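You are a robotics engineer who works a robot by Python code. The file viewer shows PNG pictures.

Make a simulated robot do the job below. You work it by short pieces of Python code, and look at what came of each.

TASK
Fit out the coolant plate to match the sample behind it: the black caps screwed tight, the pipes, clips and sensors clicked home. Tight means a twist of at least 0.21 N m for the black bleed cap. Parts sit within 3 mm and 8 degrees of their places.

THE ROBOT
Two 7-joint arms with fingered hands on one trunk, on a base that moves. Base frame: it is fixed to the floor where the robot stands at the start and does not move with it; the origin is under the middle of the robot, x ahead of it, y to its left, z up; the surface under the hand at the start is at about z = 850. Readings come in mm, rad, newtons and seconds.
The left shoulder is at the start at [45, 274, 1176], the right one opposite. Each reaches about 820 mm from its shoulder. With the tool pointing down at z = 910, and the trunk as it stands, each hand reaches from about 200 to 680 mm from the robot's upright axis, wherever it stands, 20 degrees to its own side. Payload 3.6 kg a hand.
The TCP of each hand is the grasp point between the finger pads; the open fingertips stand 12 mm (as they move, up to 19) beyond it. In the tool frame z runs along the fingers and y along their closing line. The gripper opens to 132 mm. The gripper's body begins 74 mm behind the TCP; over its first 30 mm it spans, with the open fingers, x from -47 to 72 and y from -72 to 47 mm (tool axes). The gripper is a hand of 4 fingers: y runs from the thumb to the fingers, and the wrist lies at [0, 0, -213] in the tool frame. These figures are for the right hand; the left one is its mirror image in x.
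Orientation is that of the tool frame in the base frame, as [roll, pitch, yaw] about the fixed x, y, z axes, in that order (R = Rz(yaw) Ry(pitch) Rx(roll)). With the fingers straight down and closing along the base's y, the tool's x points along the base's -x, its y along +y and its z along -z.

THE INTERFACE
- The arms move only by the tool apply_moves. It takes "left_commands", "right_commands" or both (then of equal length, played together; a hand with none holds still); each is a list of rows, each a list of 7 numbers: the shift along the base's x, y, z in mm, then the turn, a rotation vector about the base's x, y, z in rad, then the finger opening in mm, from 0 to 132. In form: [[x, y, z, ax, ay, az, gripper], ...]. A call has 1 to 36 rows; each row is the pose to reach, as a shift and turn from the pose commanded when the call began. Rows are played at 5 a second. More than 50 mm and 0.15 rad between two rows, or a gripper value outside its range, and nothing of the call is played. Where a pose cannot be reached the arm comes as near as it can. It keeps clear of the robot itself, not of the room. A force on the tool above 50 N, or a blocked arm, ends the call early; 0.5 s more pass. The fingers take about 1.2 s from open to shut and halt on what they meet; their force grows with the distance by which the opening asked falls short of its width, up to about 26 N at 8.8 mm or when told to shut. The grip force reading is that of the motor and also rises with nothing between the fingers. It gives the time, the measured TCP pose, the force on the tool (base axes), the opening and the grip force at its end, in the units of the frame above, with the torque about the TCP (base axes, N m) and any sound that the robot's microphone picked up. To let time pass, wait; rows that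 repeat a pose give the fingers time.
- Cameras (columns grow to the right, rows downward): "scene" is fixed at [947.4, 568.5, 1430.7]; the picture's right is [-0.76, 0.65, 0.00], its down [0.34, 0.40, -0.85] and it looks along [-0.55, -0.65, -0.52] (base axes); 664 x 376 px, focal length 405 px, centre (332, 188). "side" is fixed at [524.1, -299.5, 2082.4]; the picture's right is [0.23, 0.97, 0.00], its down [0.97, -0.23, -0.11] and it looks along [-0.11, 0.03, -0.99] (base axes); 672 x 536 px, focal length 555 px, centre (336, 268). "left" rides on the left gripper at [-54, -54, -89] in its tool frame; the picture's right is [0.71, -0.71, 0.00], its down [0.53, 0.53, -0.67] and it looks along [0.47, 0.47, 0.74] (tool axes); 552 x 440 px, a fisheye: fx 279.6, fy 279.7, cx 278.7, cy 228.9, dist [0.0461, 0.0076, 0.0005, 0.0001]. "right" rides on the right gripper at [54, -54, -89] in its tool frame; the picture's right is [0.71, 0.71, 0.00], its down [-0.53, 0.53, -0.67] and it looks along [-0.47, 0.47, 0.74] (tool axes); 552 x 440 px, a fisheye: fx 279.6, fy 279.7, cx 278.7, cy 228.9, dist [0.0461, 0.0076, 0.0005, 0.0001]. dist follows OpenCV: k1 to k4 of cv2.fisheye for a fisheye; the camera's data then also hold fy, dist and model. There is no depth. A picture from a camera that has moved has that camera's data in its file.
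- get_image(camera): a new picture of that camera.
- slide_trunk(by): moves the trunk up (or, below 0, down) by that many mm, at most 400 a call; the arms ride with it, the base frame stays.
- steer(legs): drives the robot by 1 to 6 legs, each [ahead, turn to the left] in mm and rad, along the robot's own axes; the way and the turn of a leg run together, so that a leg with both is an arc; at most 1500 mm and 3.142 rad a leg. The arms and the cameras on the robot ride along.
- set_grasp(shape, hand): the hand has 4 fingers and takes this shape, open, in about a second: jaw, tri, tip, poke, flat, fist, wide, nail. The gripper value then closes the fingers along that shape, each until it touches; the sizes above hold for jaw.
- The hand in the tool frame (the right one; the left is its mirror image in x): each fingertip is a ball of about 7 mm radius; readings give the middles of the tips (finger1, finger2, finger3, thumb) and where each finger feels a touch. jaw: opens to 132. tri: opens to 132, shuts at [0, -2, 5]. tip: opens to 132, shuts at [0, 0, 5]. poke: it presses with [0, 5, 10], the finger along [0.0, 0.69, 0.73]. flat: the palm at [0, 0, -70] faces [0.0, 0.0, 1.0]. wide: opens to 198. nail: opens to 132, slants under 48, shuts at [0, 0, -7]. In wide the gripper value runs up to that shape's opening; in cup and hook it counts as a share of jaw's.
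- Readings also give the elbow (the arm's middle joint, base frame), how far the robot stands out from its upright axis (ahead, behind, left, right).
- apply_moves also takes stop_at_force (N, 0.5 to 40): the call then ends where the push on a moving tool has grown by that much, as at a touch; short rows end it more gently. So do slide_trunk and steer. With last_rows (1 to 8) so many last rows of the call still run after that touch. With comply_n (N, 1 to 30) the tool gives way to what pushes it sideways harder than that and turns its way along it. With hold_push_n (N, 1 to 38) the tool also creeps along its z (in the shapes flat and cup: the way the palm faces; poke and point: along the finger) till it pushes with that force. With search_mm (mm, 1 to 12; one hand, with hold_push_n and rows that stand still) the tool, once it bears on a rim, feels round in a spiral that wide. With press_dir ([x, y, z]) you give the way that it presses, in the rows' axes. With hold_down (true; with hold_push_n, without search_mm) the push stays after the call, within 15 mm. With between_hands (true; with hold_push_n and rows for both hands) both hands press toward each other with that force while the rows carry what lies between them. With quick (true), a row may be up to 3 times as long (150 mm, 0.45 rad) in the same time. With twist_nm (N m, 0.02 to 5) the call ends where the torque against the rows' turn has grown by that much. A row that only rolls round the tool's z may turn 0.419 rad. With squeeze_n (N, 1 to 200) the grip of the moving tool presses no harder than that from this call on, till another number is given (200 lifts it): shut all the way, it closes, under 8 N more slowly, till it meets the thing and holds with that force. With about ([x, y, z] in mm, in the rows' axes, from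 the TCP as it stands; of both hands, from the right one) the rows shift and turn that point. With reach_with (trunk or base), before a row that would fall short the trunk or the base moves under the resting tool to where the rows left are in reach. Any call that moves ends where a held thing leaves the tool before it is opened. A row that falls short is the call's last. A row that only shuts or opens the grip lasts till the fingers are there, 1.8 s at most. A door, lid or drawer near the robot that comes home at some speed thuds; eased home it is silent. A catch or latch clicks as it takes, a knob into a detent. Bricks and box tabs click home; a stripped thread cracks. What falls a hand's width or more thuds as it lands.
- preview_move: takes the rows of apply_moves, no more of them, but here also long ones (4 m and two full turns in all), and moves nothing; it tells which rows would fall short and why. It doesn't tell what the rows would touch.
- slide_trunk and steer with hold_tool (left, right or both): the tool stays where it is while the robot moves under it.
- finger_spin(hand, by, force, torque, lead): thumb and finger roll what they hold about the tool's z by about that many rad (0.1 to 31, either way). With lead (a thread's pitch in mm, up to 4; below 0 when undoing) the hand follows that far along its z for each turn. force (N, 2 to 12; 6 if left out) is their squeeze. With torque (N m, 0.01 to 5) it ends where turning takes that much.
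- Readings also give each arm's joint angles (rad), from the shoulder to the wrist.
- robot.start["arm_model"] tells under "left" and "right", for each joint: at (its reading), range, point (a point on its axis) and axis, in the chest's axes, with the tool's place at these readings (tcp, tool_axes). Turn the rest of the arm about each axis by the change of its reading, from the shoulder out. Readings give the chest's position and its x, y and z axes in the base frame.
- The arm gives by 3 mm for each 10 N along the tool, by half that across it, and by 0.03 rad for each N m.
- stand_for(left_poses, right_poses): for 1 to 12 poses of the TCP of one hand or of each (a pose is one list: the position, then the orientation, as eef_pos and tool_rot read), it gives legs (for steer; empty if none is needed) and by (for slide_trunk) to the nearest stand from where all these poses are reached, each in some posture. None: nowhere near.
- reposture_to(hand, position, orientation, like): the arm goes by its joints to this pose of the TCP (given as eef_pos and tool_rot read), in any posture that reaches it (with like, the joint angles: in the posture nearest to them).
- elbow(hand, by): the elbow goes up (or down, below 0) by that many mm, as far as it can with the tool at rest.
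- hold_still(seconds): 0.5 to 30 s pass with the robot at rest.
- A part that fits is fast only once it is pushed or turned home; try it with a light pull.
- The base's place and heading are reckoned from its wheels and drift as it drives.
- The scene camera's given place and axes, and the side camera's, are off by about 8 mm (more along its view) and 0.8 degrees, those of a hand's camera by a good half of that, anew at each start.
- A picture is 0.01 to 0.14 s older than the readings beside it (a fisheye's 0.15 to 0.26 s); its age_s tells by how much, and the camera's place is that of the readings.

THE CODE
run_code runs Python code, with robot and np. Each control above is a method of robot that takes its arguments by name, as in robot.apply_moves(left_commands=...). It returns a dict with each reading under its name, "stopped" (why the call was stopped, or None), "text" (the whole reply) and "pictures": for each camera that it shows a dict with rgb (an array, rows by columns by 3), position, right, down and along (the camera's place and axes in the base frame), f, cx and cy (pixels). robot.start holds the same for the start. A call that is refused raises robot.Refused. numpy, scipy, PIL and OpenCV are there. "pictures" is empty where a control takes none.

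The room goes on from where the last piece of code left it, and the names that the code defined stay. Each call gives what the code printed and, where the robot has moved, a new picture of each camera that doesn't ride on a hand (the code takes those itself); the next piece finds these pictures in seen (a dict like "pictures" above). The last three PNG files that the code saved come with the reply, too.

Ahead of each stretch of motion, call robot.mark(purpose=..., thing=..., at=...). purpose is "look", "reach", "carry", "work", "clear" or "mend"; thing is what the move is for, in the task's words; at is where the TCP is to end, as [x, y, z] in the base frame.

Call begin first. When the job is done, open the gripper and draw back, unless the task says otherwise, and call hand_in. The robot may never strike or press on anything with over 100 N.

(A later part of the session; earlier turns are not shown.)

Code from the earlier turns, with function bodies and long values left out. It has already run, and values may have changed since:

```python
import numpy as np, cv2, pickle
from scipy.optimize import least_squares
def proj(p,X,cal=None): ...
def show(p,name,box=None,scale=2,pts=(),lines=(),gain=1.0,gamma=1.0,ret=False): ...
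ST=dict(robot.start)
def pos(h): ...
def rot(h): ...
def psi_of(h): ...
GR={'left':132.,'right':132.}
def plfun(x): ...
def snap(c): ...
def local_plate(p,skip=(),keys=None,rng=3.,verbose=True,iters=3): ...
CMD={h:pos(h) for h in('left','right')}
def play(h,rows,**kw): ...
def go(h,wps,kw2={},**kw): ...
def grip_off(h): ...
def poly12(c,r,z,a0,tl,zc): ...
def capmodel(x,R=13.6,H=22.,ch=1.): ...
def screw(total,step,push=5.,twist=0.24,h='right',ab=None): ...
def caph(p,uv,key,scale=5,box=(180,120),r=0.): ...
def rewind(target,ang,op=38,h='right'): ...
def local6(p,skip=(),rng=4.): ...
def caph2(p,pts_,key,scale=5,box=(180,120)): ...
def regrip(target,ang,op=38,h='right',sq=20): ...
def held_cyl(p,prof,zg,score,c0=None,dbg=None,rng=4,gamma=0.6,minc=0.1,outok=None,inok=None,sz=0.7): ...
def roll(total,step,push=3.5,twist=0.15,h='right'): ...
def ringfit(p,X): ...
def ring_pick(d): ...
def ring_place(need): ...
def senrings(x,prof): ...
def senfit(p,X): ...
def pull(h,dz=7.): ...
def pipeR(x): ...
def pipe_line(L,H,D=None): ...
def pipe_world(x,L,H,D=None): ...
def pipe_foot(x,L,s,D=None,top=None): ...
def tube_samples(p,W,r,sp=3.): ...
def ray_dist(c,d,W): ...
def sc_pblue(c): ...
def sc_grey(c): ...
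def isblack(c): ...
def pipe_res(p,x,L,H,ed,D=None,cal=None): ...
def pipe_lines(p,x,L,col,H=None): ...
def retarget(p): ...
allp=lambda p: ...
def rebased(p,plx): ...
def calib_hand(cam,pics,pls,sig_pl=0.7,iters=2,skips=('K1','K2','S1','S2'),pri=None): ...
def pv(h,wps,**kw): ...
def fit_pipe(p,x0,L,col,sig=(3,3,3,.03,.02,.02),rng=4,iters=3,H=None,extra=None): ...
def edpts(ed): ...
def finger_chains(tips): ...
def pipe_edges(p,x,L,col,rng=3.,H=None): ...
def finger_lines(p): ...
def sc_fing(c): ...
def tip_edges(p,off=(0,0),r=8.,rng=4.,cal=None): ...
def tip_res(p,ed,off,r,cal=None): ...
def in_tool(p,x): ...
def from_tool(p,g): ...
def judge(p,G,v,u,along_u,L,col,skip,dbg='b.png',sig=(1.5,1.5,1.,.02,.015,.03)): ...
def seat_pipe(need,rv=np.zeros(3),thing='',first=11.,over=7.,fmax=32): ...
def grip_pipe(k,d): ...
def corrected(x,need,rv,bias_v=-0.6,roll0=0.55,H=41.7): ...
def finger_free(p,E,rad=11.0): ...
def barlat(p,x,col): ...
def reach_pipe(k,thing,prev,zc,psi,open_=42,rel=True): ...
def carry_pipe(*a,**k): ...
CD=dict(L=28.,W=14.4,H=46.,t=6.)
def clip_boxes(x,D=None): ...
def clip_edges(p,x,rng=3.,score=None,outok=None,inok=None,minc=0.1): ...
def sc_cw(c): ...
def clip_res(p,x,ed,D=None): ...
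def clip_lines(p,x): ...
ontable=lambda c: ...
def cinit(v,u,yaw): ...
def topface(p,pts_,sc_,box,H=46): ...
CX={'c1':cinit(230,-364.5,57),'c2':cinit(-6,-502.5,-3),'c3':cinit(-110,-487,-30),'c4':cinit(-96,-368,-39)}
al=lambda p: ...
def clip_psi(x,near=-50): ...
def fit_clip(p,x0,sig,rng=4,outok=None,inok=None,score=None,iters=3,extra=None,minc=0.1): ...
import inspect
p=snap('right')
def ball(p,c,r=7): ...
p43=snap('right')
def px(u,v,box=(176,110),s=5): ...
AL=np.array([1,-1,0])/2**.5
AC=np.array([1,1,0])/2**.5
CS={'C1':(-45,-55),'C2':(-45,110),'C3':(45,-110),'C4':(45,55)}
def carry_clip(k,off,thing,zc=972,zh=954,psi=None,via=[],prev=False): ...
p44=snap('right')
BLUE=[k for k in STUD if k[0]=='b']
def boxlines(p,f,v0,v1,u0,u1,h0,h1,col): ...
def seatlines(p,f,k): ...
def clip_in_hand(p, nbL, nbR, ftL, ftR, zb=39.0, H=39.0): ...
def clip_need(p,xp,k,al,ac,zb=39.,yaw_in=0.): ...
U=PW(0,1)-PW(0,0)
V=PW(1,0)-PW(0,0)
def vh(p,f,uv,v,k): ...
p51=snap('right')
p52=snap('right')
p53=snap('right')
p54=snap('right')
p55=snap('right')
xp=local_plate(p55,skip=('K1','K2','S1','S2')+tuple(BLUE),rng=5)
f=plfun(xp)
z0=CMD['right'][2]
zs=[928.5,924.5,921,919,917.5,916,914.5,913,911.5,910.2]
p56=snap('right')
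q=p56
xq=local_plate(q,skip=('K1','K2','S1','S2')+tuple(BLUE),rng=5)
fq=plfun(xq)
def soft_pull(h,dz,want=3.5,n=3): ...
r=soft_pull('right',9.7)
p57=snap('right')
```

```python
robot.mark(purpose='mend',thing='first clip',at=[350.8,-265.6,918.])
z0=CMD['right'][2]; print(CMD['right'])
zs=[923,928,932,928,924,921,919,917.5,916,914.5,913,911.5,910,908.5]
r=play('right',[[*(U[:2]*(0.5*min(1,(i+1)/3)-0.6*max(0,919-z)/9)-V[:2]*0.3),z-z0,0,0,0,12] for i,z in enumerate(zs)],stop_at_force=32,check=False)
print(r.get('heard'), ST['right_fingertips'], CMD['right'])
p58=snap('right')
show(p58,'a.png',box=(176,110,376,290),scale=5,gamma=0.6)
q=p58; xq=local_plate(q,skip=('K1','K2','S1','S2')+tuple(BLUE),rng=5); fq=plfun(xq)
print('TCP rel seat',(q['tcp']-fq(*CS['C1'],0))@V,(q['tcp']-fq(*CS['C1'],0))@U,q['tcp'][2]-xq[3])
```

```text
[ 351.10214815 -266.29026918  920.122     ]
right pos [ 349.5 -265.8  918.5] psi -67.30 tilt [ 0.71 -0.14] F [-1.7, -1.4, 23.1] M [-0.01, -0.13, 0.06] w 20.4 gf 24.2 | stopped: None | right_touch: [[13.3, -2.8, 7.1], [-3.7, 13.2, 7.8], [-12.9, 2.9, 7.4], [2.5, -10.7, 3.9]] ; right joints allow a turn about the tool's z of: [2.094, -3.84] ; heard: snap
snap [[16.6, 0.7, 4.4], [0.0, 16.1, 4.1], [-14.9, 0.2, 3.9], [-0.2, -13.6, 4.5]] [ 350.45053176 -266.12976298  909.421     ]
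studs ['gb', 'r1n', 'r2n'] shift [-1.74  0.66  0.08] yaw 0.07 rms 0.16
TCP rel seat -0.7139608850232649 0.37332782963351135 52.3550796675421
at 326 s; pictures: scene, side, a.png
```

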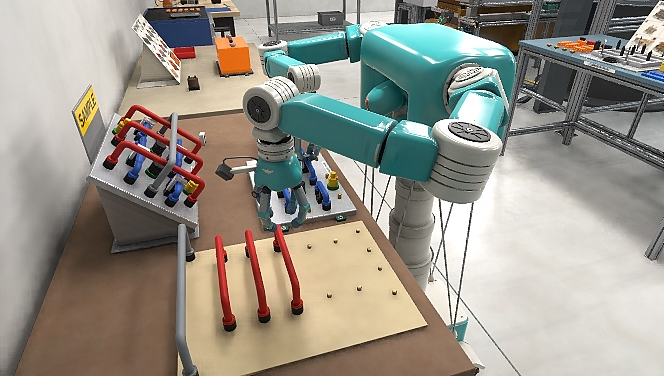

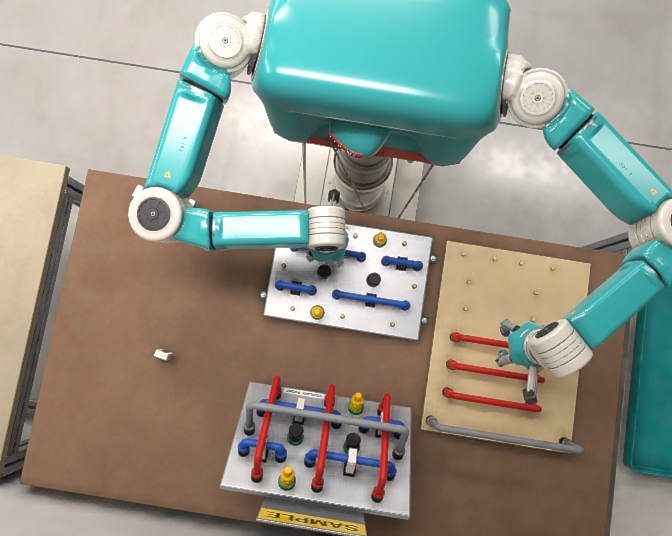

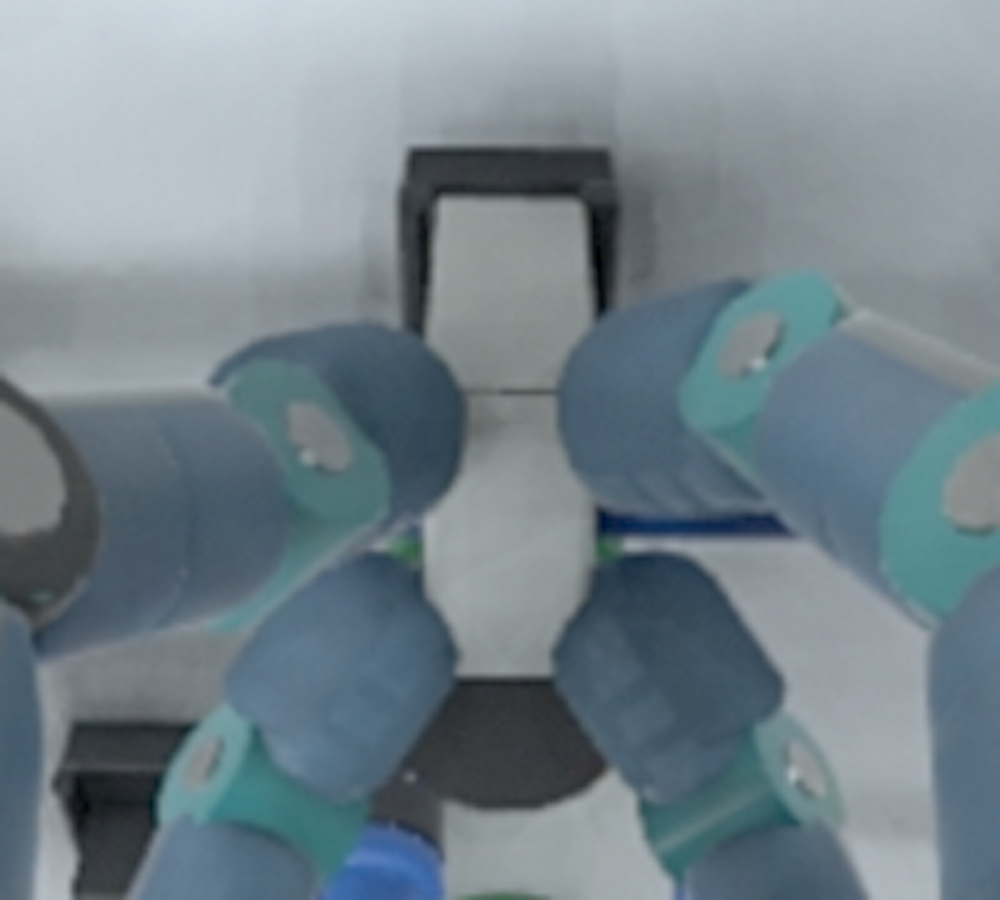

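```python
robot.mark(purpose='work',thing='first clip',at=list(pos('right')))
d=U*0.6
r=play('right',[[d[0]*a,d[1]*a,7.2*a,0,0,0,12] for a in (0.35,0.65,0.88,1,1)],check=False)
print(CMD['right'],r.get('right_mean force'))
for i in range(8):
    F=ST['right_contact_force'][2]
    if F<-2.2 or r.get('heard'): break
    s=0.5 if F<1 else min(1.2,0.33*F+0.3)
    r=play('right',[[0,0,s,0,0,0,12]]*3,check=False); print(CMD['right'][2],r.get('right_mean force'))
p59=snap('right')
show(p59,'a.png',box=(176,110,376,290),scale=5,gamma=0.6)
```

```text
right pos [ 349.5 -265.8  918.7] psi -67.36 tilt [ 0.36 -0.04] F [-0.3, 2.4, 6.0] M [0.02, -0.13, 0.03] w 20.4 gf 24.2 | stopped: None | right_touch: [[13.0, -3.4, 6.2], [-2.4, 13.1, 7.7], [-13.2, 3.6, 8.1], [2.1, -10.4, 3.7]] ; right joints allow a turn about the tool's z of: [2.094, -3.84]
[ 350.33866619 -265.7504195   916.7047    ] None
right pos [ 349.5 -265.8  918.7] psi -67.36 tilt [ 0.36 -0.04] F [-0.4, 2.0, 5.0] M [0.04, -0.08, 0.04] w 20.4 gf 24.1 | stopped: None | right_touch: [[12.7, -3.4, 6.6], [-2.9, 13.4, 7.7], [-13.4, 3.6, 7.4], [1.9, -10.5, 4.2]] ; right joints allow a turn about the tool's z of: [2.094, -3.84]
917.6932900000002 [-0.25, 2.19, 4.07]
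right pos [ 349.5 -265.8  918.8] psi -67.36 tilt [ 0.31 -0.06] F [-0.9, 2.1, 1.1] M [0.04, -0.09, 0.05] w 20.3 gf 23.8 | stopped: None | right_touch: [[12.9, -3.2, 6.2], [-2.7, 12.4, 7.6], [-13.0, 2.7, 7.7], [2.2, -11.0, 3.8]] ; right joints allow a turn about the tool's z of: [2.094, -3.84]
918.7663030000001 [-0.22, 2.64, 0.15]
right pos [ 349.5 -265.8  918.8] psi -67.36 tilt [ 0.31 -0.06] F [-0.5, 3.7, 0.7] M [0.06, -0.06, 0.02] w 20.3 gf 23.9 | stopped: None | right_touch: [[12.4, -3.0, 6.0], [-2.1, 13.2, 7.8], [-12.9, 3.2, 8.3], [2.0, -11.3, 3.4]] ; right joints allow a turn about the tool's z of: [2.094, -3.84]
919.1775121000001 [0.19, 2.52, -0.32]
right pos [ 349.5 -265.8  918.8] psi -67.36 tilt [ 0.31 -0.06] F [-0.6, 2.0, -0.7] M [0.05, -0.11, 0.04] w 20.3 gf 24.0 | stopped: None | right_touch: [[13.1, -2.9, 5.9], [-2.7, 13.2, 7.1], [-13.0, 3.5, 8.2], [2.0, -10.6, 4.3]] ; right joints allow a turn about the tool's z of: [2.094, -3.84]
919.47725847 [-0.23, 2.79, -0.45]
right pos [ 350.6 -265.7  921.4] psi -67.24 tilt [ 0.04 -0.17] F [0.2, 2.5, -0.3] M [0.06, -0.01, 0.0] w 20.3 gf 24.0 | stopped: None | right_touch: [[14.6, -2.8, 6.0], [-3.1, 12.3, 8.4], [-13.1, 3.0, 7.4], [1.3, -10.8, 4.2]] ; right joints allow a turn about the tool's z of: [2.094, -3.84] ; heard: pop
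920.431080929 [-0.06, 2.11, 0.31]
at 330 s; pictures: scene, side, a.png
```

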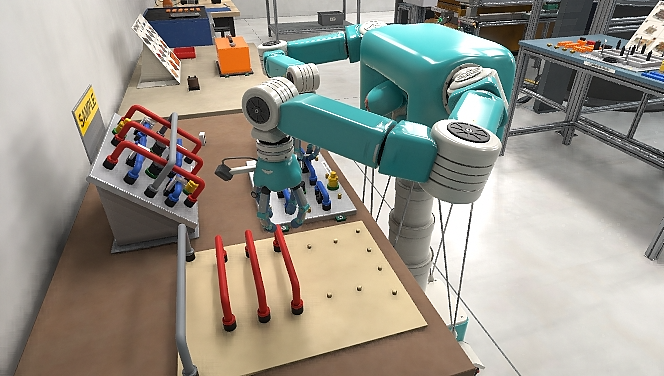

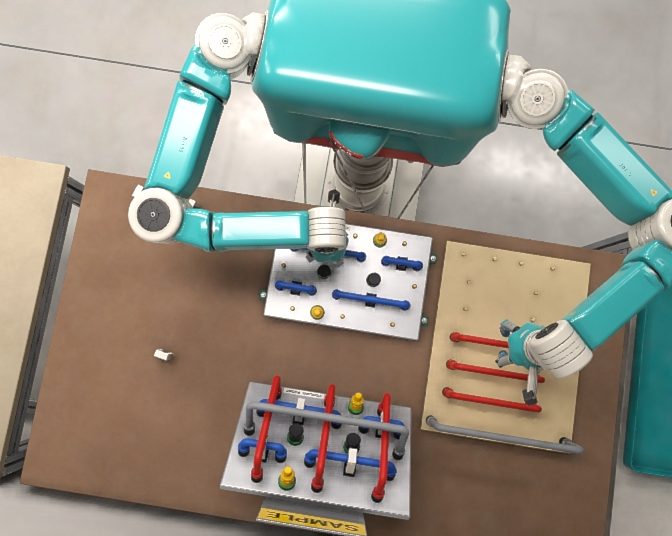

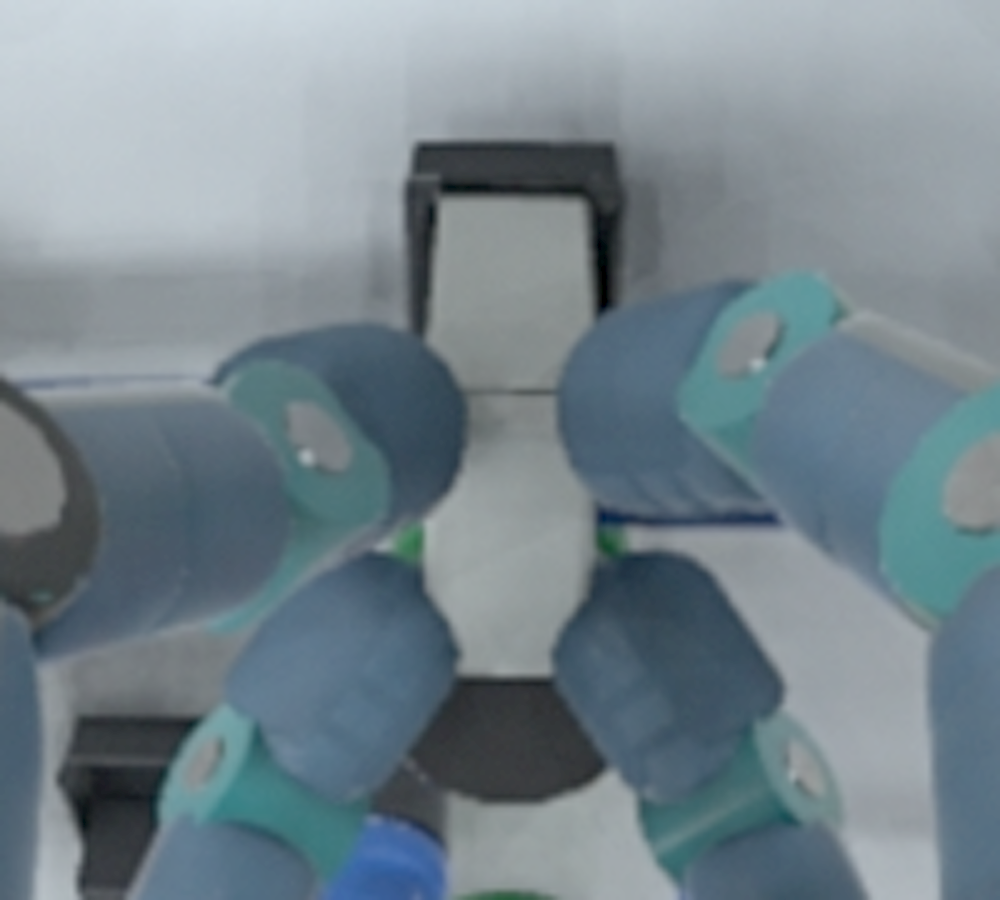

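```python
robot.mark(purpose='mend',thing='first clip',at=[350.5,-265.6,918.])
z0=CMD['right'][2]; print(CMD['right'])
zs=[924,930,935,930,925,921.5,919,917.5,916,914.5,913,911.5,910]
r=play('right',[[*(U[:2]*(0.3*min(1,(i+1)/3)-0.5*max(0,919-z)/9)),z-z0,0,0,0,12] for i,z in enumerate(zs)],stop_at_force=32,check=False)
print(r.get('heard'), CMD['right'])
if r.get('heard')=='snap':
    robot.mark(purpose='work',thing='first clip',at=list(pos('right')))
    dz=(ST['right_contact_force'][2]-3)*0.4; d=U*0.8
    r=play('right',[[d[0]*a,d[1]*a,dz*a,0,0,0,12] for a in (0.35,0.7,0.95,1)],check=False)
    r=play('right',[[0,0,z,0,0,0,12] for z in (0,0,0.8,1.6,1.6,1.6)],squeeze_n=3,check=False); print(CMD['right'][2],r.get('right_mean force'))
p60=snap('right')
show(p60,'a.png',box=(176,110,376,290),scale=5,gamma=0.6)
```

```text
[ 350.01009293 -266.0727745   920.43108093]
right pos [ 349.8 -265.9  917.4] psi -67.24 tilt [ 0.67 -0.03] F [-1.6, -1.2, 20.4] M [0.0, -0.14, -0.04] w 20.4 gf 24.4 | stopped: None | right_touch: [[13.9, -3.6, 6.3], [-3.1, 13.0, 7.3], [-13.0, 2.8, 8.2], [2.7, -11.5, 4.0]] ; right joints allow a turn about the tool's z of: [2.094, -3.84] ; heard: snap
snap [ 349.9658004  -266.09641368  910.384     ]
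right pos [ 349.8 -266.   917.6] psi -67.30 tilt [ 0.33 -0.11] F [0.2, 2.1, 4.1] M [0.06, -0.12, 0.01] w 20.4 gf 23.6 | stopped: None | right_touch: [[13.4, -2.2, 6.5], [-3.5, 13.3, 7.2], [-12.4, 3.1, 8.3], [1.7, -11.4, 4.4]] ; right joints allow a turn about the tool's z of: [2.094, -3.84]
right pos [ 350.3 -265.9  920.3] psi -67.36 tilt [ 0.08 -0.28] F [-2.1, 2.0, 2.4] M [0.02, 0.0, 0.02] w 20.4 gf 3.2 | stopped: None | right_touch: [[14.2, -3.0, 4.6], [-3.6, 13.6, 4.8], [-13.0, 2.4, 3.2], [3.2, -12.2, 4.4]] ; right joints allow a turn about the tool's z of: [2.094, -3.84]
918.9302600000001 [-2.41, 1.92, 2.61]
at 336 s; pictures: scene, side, a.png
```

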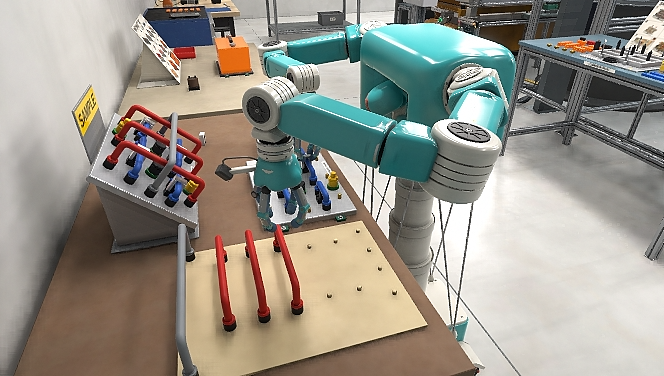

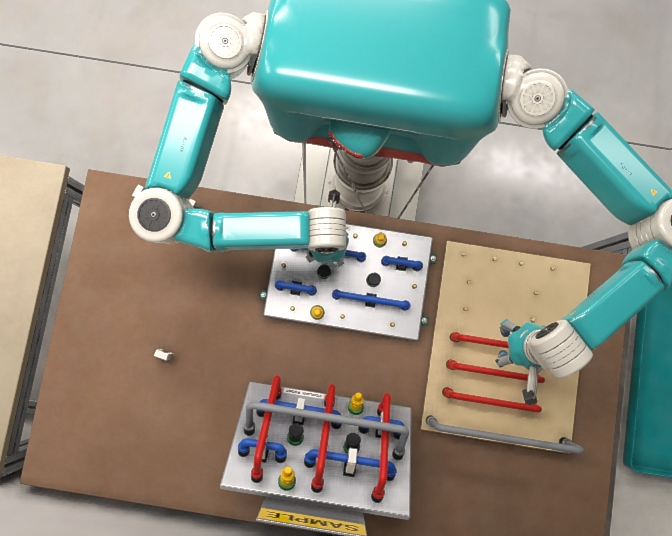

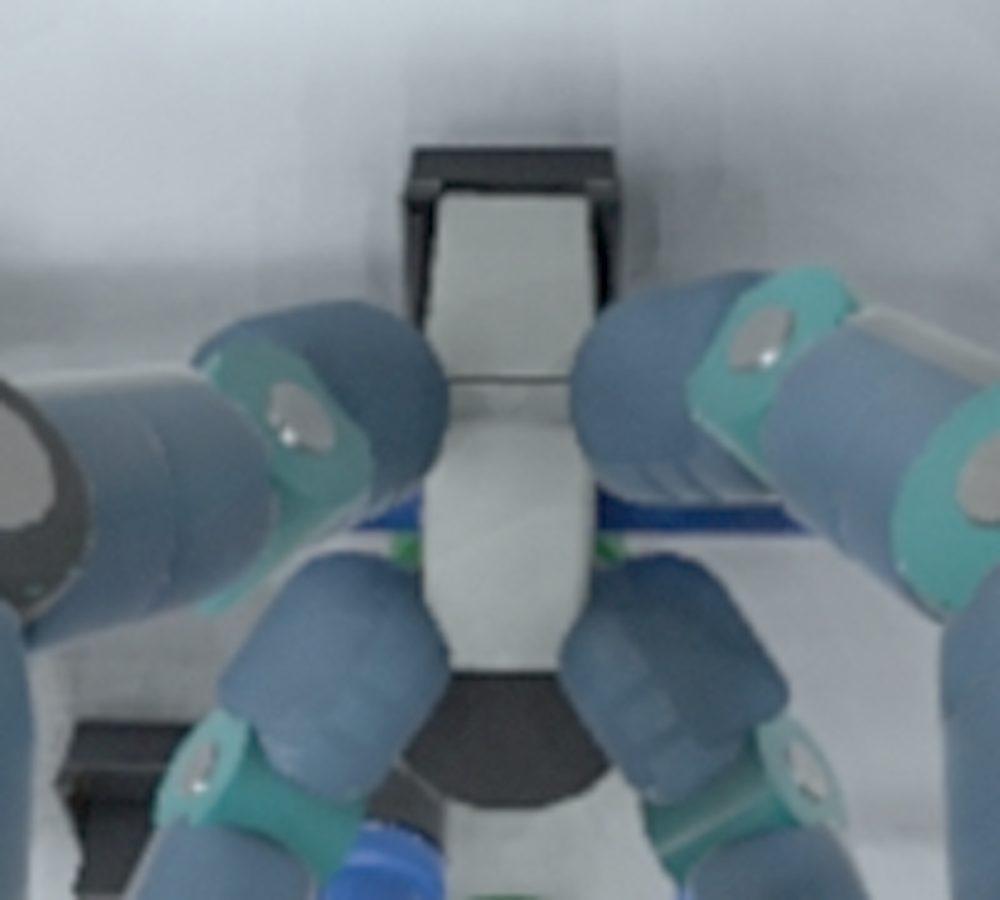

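```python
for s in (2.0,1.2,1.2):
    r=play('right',[[0,0,s*a,0,0,0,12] for a in (0.5,1,1,1)],check=False); print(CMD['right'][2],r.get('right_mean force'),r.get('heard'))
    if r.get('heard') or r['right_mean force'][2]<-2.5: break
p61=snap('right')
show(p61,'a.png',box=(176,110,376,290),scale=5,gamma=0.6)
```

```text
right pos [ 351.  -265.8  919.8] psi -67.36 tilt [ 0.08 -0.28] F [-2.5, 1.1, -1.0] M [0.0, 0.01, 0.01] w 20.0 gf 2.7 | stopped: None | right_touch: [[14.3, -3.0, 5.9], [-3.8, 13.8, 5.2], [-12.9, 2.7, 4.8], [3.0, -12.2, 5.8]] ; right joints allow a turn about the tool's z of: [2.094, -3.84]
920.681182 [-2.13, 0.65, -1.32] None
right pos [ 350.9 -266.   920. ] psi -67.36 tilt [ 0.08 -0.28] F [-0.8, 2.8, -2.6] M [0.0, 0.0, 0.01] w 20.0 gf 2.6 | stopped: None | right_touch: [[14.6, -3.0, 6.6], [-2.6, 13.4, 5.1], [-12.5, 3.9, 4.9], [2.8, -12.5, 4.8]] ; right joints allow a turn about the tool's z of: [2.094, -3.84]
921.5508274 [-1.13, 2.74, -3.09] None
at 338 s; pictures: scene, side, a.png
```

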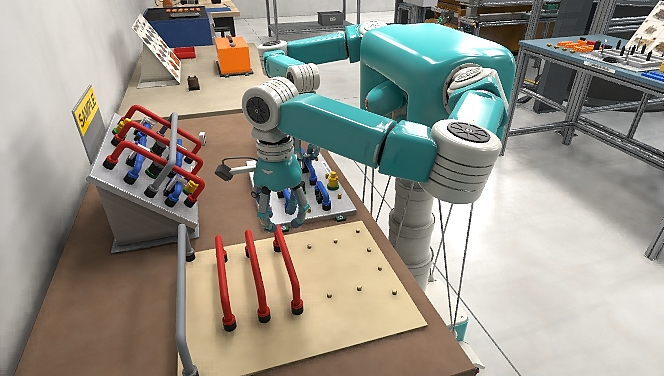

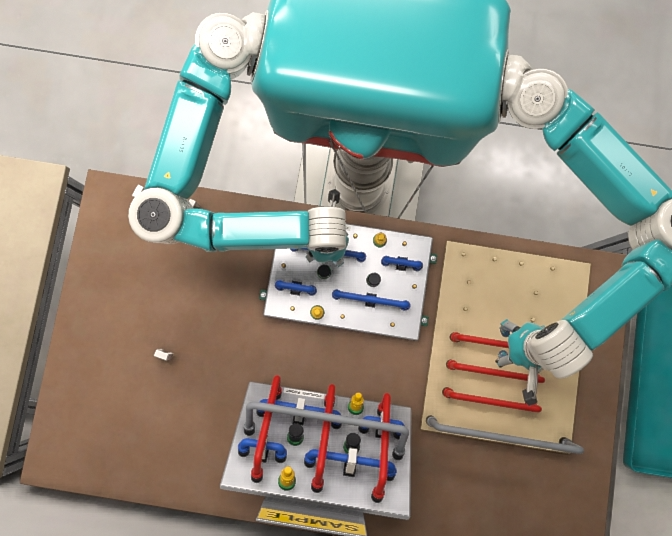

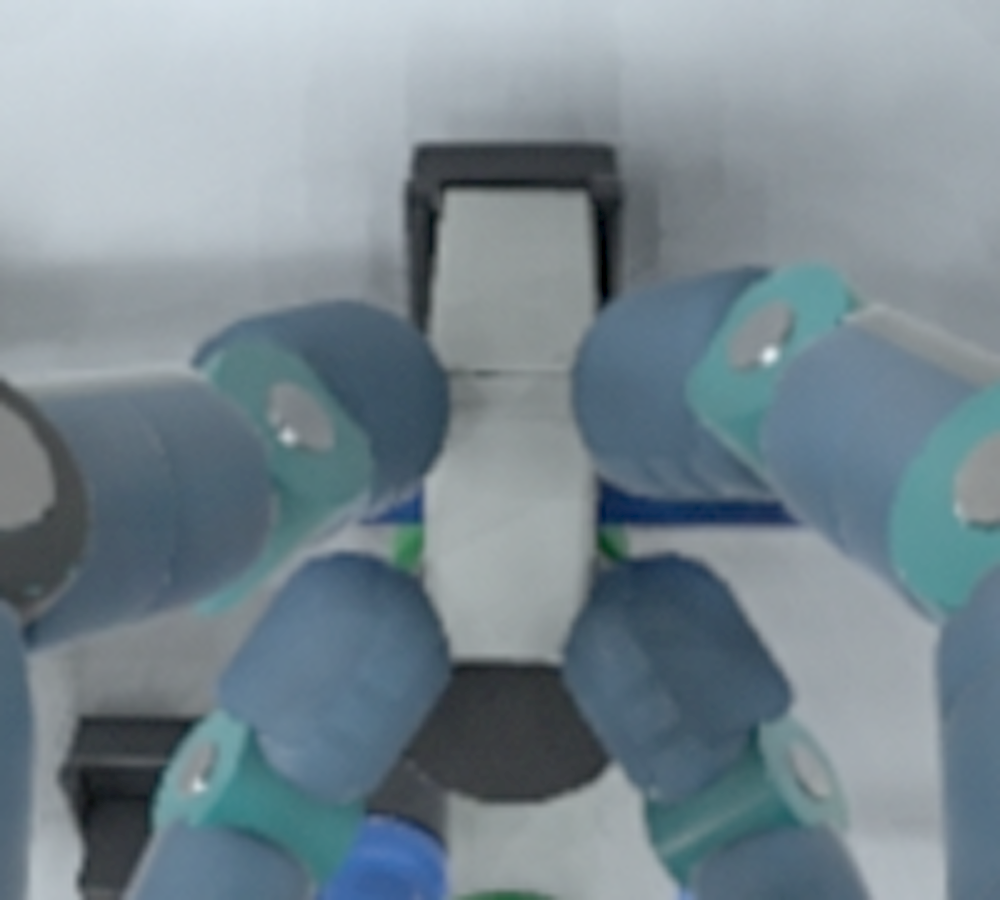

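```python
CD.update(L=28.4,W=14.4,H=37.5,t=6.2)
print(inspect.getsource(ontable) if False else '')
x0=CX['c2'].copy(); x0[:2]=[217,-695.7]
x,ed=fit_clip(p,x0,(3,3,0.3,0.05,0.001,0.001),outok=ontable)
show(p,'a.png',box=(226,130,326,245),scale=8,lines=clip_lines(p,x))
print(x[:3]-p['tcp'])
def reach_clip(k,thing,prev,zc=968,zh=893.7,near=-50,prevw=False,via=[]):
    X=CX[k][:2]; psi=clip_psi(CX[k],near); p0=pos('right')
    wps=[[p0[0],p0[1],zc-20]]+via+[[*X,zc-35],[*X,zh]]
    kw=dict(psi=psi,grip=42,turn=(0.15,0.8),gspan=(0.2,0.5),step=45,astep=0.145)
    if prevw: return pv('right',wps,**kw),psi
    robot.mark(purpose='clear',thing=prev,at=[p0[0],p0[1],zc-20])
    play('right',[[0,0,0,0,0,0,36]],check=False)
    robot.mark(purpose='reach',thing=thing,at=[*X,891.8])
    return go('right',wps,**kw)
for k in ('c4','c3','c1'): print(k,reach_clip(k,'','',prevw=True))
```

```text
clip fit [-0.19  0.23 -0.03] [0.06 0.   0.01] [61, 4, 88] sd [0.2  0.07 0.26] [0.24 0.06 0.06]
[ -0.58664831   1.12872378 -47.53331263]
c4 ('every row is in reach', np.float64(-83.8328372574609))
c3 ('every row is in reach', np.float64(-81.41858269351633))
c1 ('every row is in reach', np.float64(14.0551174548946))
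at 338 s; pictures: scene, side, a.png
```

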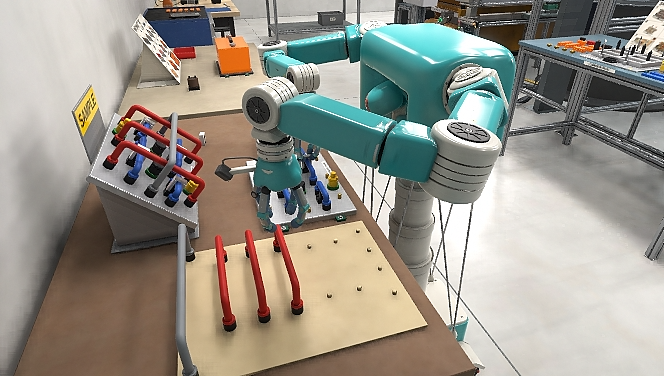

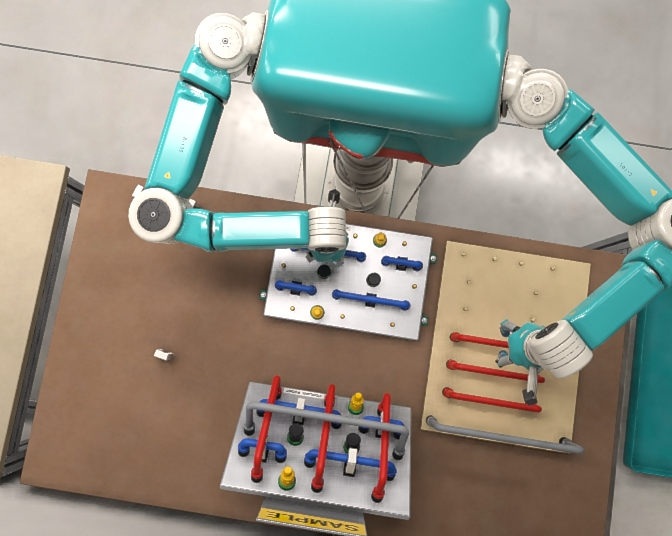

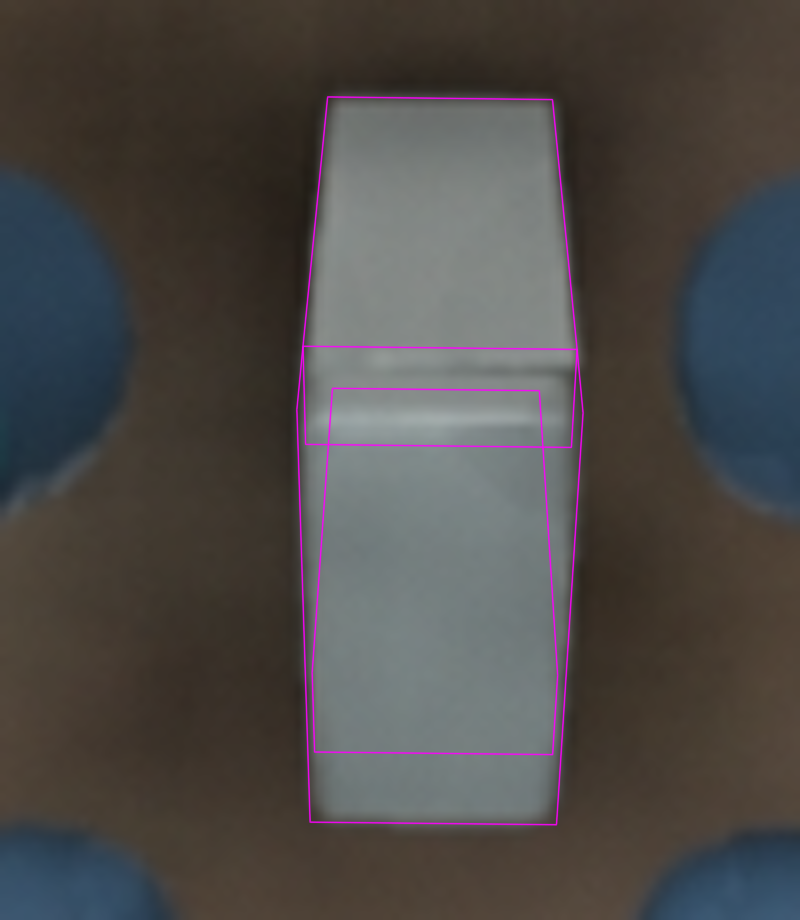

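```python
def look_clip(k):
    q=snap('right'); x,ed=fit_clip(q,CX[k],(3,3,1.0,0.08,0.001,0.001),outok=ontable,rng=7)
    show(q,'a.png',box=(176,110,376,290),scale=5,lines=clip_lines(q,x))
    T=np.array(ST['right_fingertips']); 
    d=x[:3]+[0,0,42.]-q['tcp']; dy=clip_psi(x,psi_of('right'))-psi_of('right')
    print('to grasp',d.round(2),'turn',round(dy,2),'cmd-pos',(CMD['right']-pos('right')).round(2)); return q,x,d,dy
r=reach_clip('c4','second clip','first clip')
q,x,d,dy=look_clip('c4')
```

```text
right pos [ 349.2 -267.3  920.8] psi -67.36 tilt [ 0.08 -0.28] F [-0.7, 0.1, 1.0] M [-0.02, 0.01, 0.01] w 36.1 gf 0.0 | stopped: None | right joints allow a turn about the tool's z of: [2.094, -3.84]
right pos [ 186.7 -538.3  893.6] psi -83.80 tilt [-0.22  0.09] F [-0.3, -1.2, -0.2] M [-0.01, 0.02, -0.02] w 41.8 gf 0.1 | stopped: None | right joints allow a turn about the tool's z of: [2.443, -3.491]
clip fit [-0.14  1.07 -0.63] [ 0.57  0.   -0.01] [64, 4, 88] sd [0.24 0.18 0.42] [0.26 0.06 0.06]
to grasp [-0.49  1.   -2.23] turn 0.54 cmd-pos [-0.24 -0.05  0.07]
at 342 s; pictures: scene, side, a.png
```

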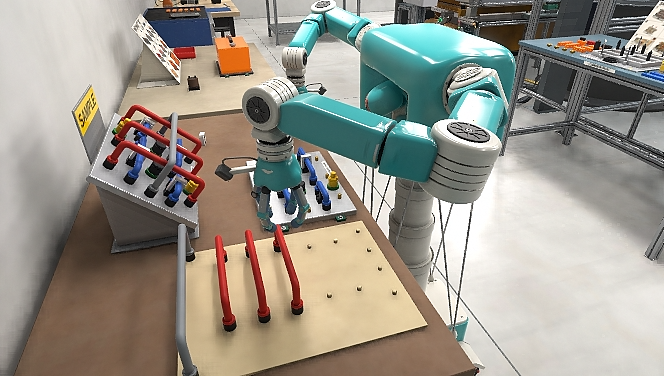

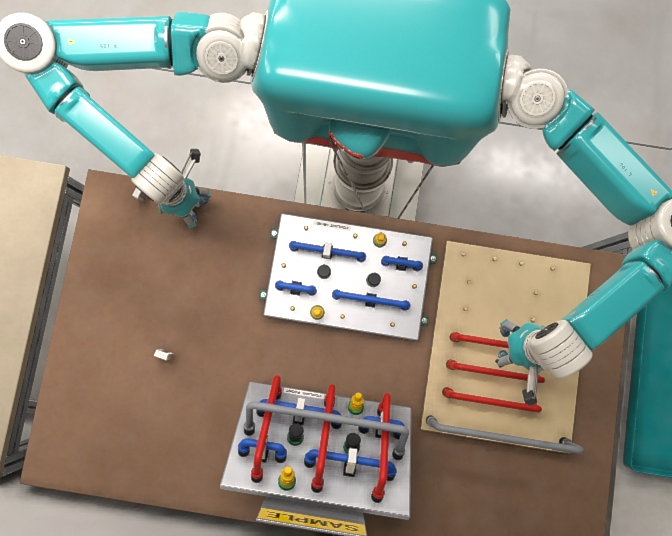

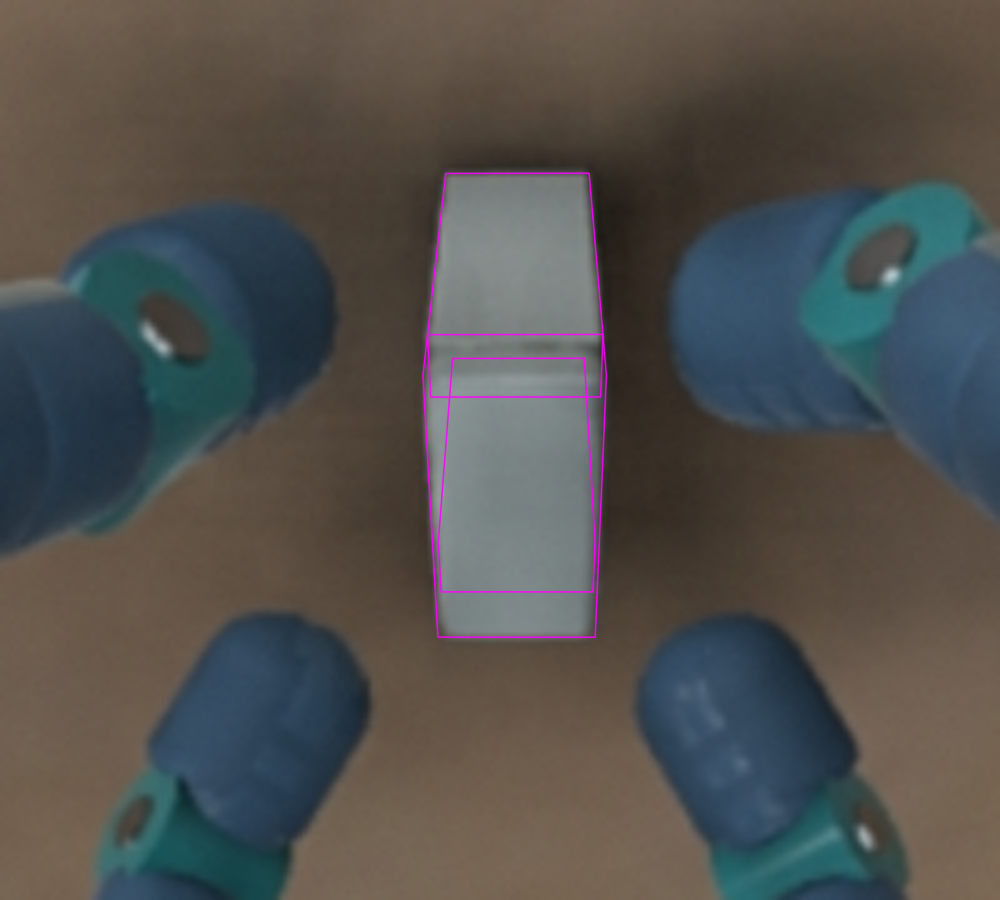

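```python
def grip_clip(d,dy):
    d=d+0.45*(rot('right')@AC)
    r=play('right',[[*d,0,0,np.radians(dy),42],[*d,0,0,np.radians(dy),12]],squeeze_n=24,check=False)
    q=snap('right'); show(q,'a.png',box=(176,110,376,290),scale=5,gamma=0.8); print(ST['right_fingertips']); return q
q=grip_clip(d,dy*0.7)
```

```text
right pos [ 186.7 -536.7  891.3] psi -83.28 tilt [-0.23  0.2 ] F [0.3, -0.8, -0.8] M [0.02, -0.01, 0.01] w 21.4 gf 24.4 | stopped: None | right_touch: [[13.4, -3.7, 6.8], [-3.4, 13.4, 5.4], [-13.7, 3.3, 7.9], [1.6, -11.9, 4.8]] ; right joints allow a turn about the tool's z of: [2.443, -3.491]
[[16.5, -0.4, 4.2], [-0.5, 15.2, 4.7], [-14.8, 0.3, 4.2], [-0.4, -13.5, 4.6]]
at 343 s; pictures: scene, side, a.png
```

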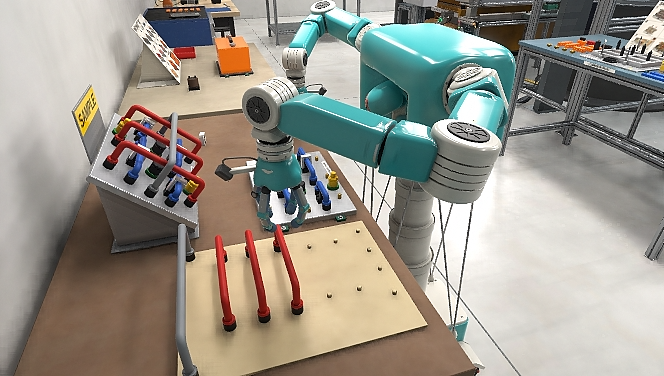

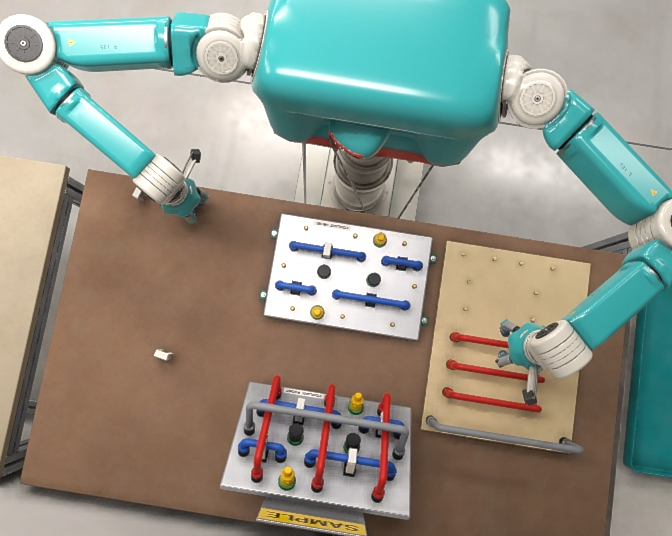

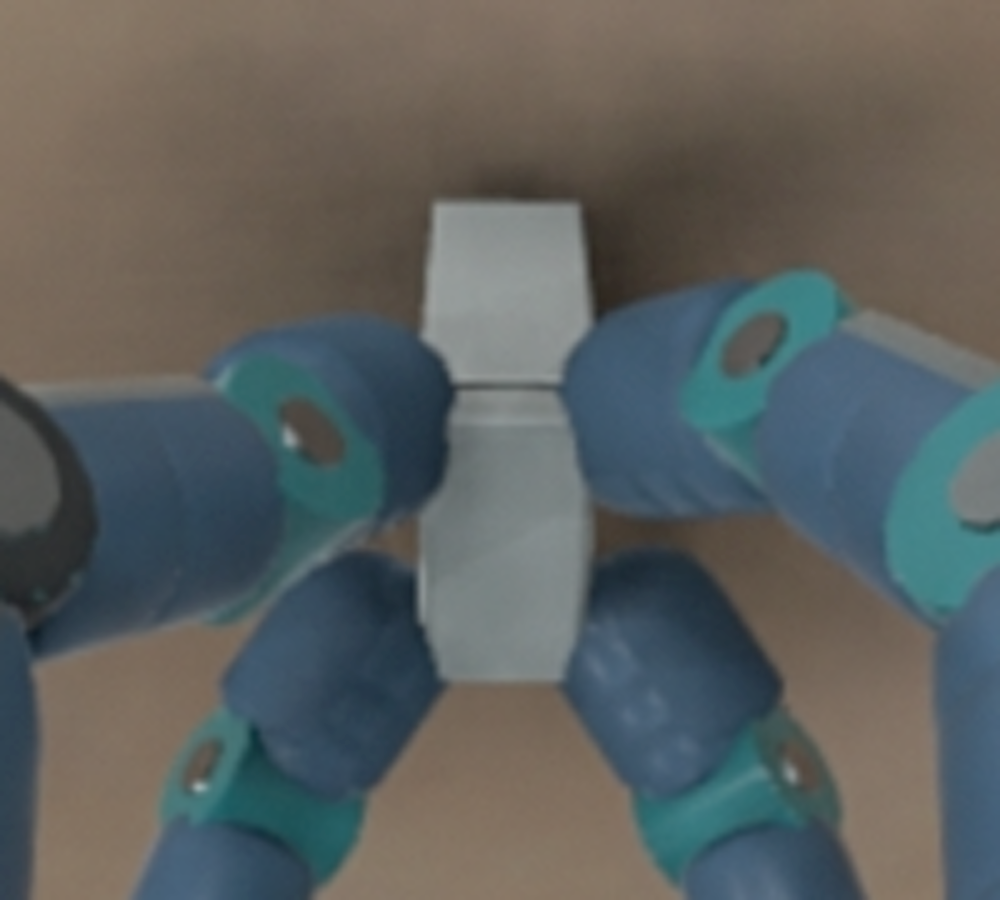

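```python
def clip_hand(p,x0=None,verbose=True):
    # pose of the held clip in the tool frame from three cross edges and the near leg's sides
    im=p['rgb'].astype(float); L=im.mean(2); B=im[:,:,2]-im[:,:,0]
    col=L[:,271:283].mean(1); bl=B[:,271:283].mean(1)
    def edge(sig,a,b):
        g=np.abs(np.diff(sig))[a:b]; i=g.argmax(); w=g[max(0,i-1):i+2]; return a+max(0,i-1)+(w*np.arange(len(w))).sum()/w.sum()+0.5
    rgb=im[:,271:283].mean(1)
    gr=np.r_[0,np.cumsum(np.linalg.norm(np.diff(rgb,axis=0),axis=1))]
    yb=edge(gr,143,158); yf=edge(gr,238,256)
    seg=col[181:197]; dd=seg[1:-1]-0.5*(seg[:-2]+seg[2:]); i=dd.argmin(); w=np.clip(-dd[max(0,i-1):i+2],0,None); yl=182+max(0,i-1)+(w*np.arange(len(w))).sum()/w.sum()
    row=im[int(yb)+3:int(yb)+7].mean(0); gr=np.r_[0,np.cumsum(np.linalg.norm(np.diff(row,axis=0),axis=1))]
    xl=edge(gr,257,267); xr=edge(gr,288,297)
    def pts(g):
        al,ac,zb,pi=g; up=np.array([0,0,-1.])*np.cos(pi)+AL*np.sin(pi); ax=AL*np.cos(pi)+np.array([0,0,1.])*np.sin(pi); o=al*AL+ac*AC+[0,0,zb]
        P=np.array([o+14.2*ax,o+14.2*ax+33.1*up,o-14.2*ax+37.5*up,o+14.2*ax+4*up]); return proj(p,p['tcp']+P@p['T'].T)
    def res(g):
        u=pts(g); return [u[0,1]-yb,u[1,1]-yl,u[2,1]-yf,u[3,0]-0.5*(xl+xr),(g[2]-40.5)/8,g[3]/0.1]
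    s=least_squares(res,[0,0,40.,0]); 
    if verbose: print('edges(5x)',[round((y+0.5-110)*5) for y in (yb,yl,yf)],[round((x+0.5-176)*5) for x in (xl,xr)],'along,across,zb',s.x[:3].round(2),'pitch',np.degrees(s.x[3]).round(2),np.round(s.fun[:4],2))
    return s.x
for qq in (p43,p44,p52,p55,p58,q): g=clip_hand(qq)
off=g[0]*AL+g[1]*AC+[0,0,g[2]]
r=carry_clip('C2',off,'second clip',zh=955.5)
p62=snap('right'); g=clip_hand(p62)
xp=local_plate(p62,skip=('K1','K2','S1','S2')+tuple(BLUE),rng=5); f=plfun(xp)
n,n2,rv=clip_need(p62,xp,'C2',*g[:3])
show(p62,'a.png',scale=2,lines=seatlines(p62,f,'C2'))
show(p62,'b.png',box=(176,110,376,290),scale=5,gamma=0.6,lines=seatlines(p62,f,'C2'))
```

```text
edges(5x) [226, 425, 716] [433, 581] along,across,zb [-1.28 -0.51 36.61] pitch -0.22 [ 0.04  0.02 -0.08  0.  ]
edges(5x) [231, 428, 721] [431, 581] along,across,zb [-1.53 -0.62 36.09] pitch 0.21 [ 0.04  0.03 -0.09  0.  ]
edges(5x) [196, 387, 671] [438, 586] along,across,zb [-0.28 -0.11 41.54] pitch -1.26 [ 0.01 -0.04  0.04 -0.  ]
edges(5x) [196, 387, 719] [436, 582] along,across,zb [ 5.25 -0.29 29.51] pitch 2.01 [ 0.05  0.12 -0.22  0.  ]
edges(5x) [199, 392, 676] [438, 585] along,across,zb [-0.28 -0.13 40.9 ] pitch -1.39 [ 0.02 -0.04  0.03 -0.  ]
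edges(5x) [203, 387, 681] [433, 581] along,across,zb [-0.3  -0.57 39.58] pitch 0.51 [-0.    0.02 -0.03  0.  ]
right pos [ 414.2 -112.6  955.5] psi -67.64 tilt [0.16 0.31] F [-0.3, 0.2, 0.0] M [-0.01, -0.01, 0.02] w 21.4 gf 23.9 | stopped: None | right_touch: [[12.5, -3.1, 4.9], [-3.5, 13.1, 7.0], [-12.8, 3.0, 9.1], [1.6, -11.5, 3.8]] ; right joints allow a turn about the tool's z of: [2.094, -3.84]
edges(5x) [196, 387, 729] [427, 579] along,across,zb [ 6.25 -0.81 27.14] pitch 2.87 [ 0.04  0.15 -0.26  0.  ]
studs ['ga', 'r1f', 'r2n', 'r3n'] shift [-0.13  1.83 -0.13] yaw 0.09 rms 0.27
need [  5.97  -1.78 -52.41] with turn [  6.06  -1.59 -52.42] turn deg [-0.31  0.16  0.38]
at 348 s; pictures: scene, side, a.png, b.png
```

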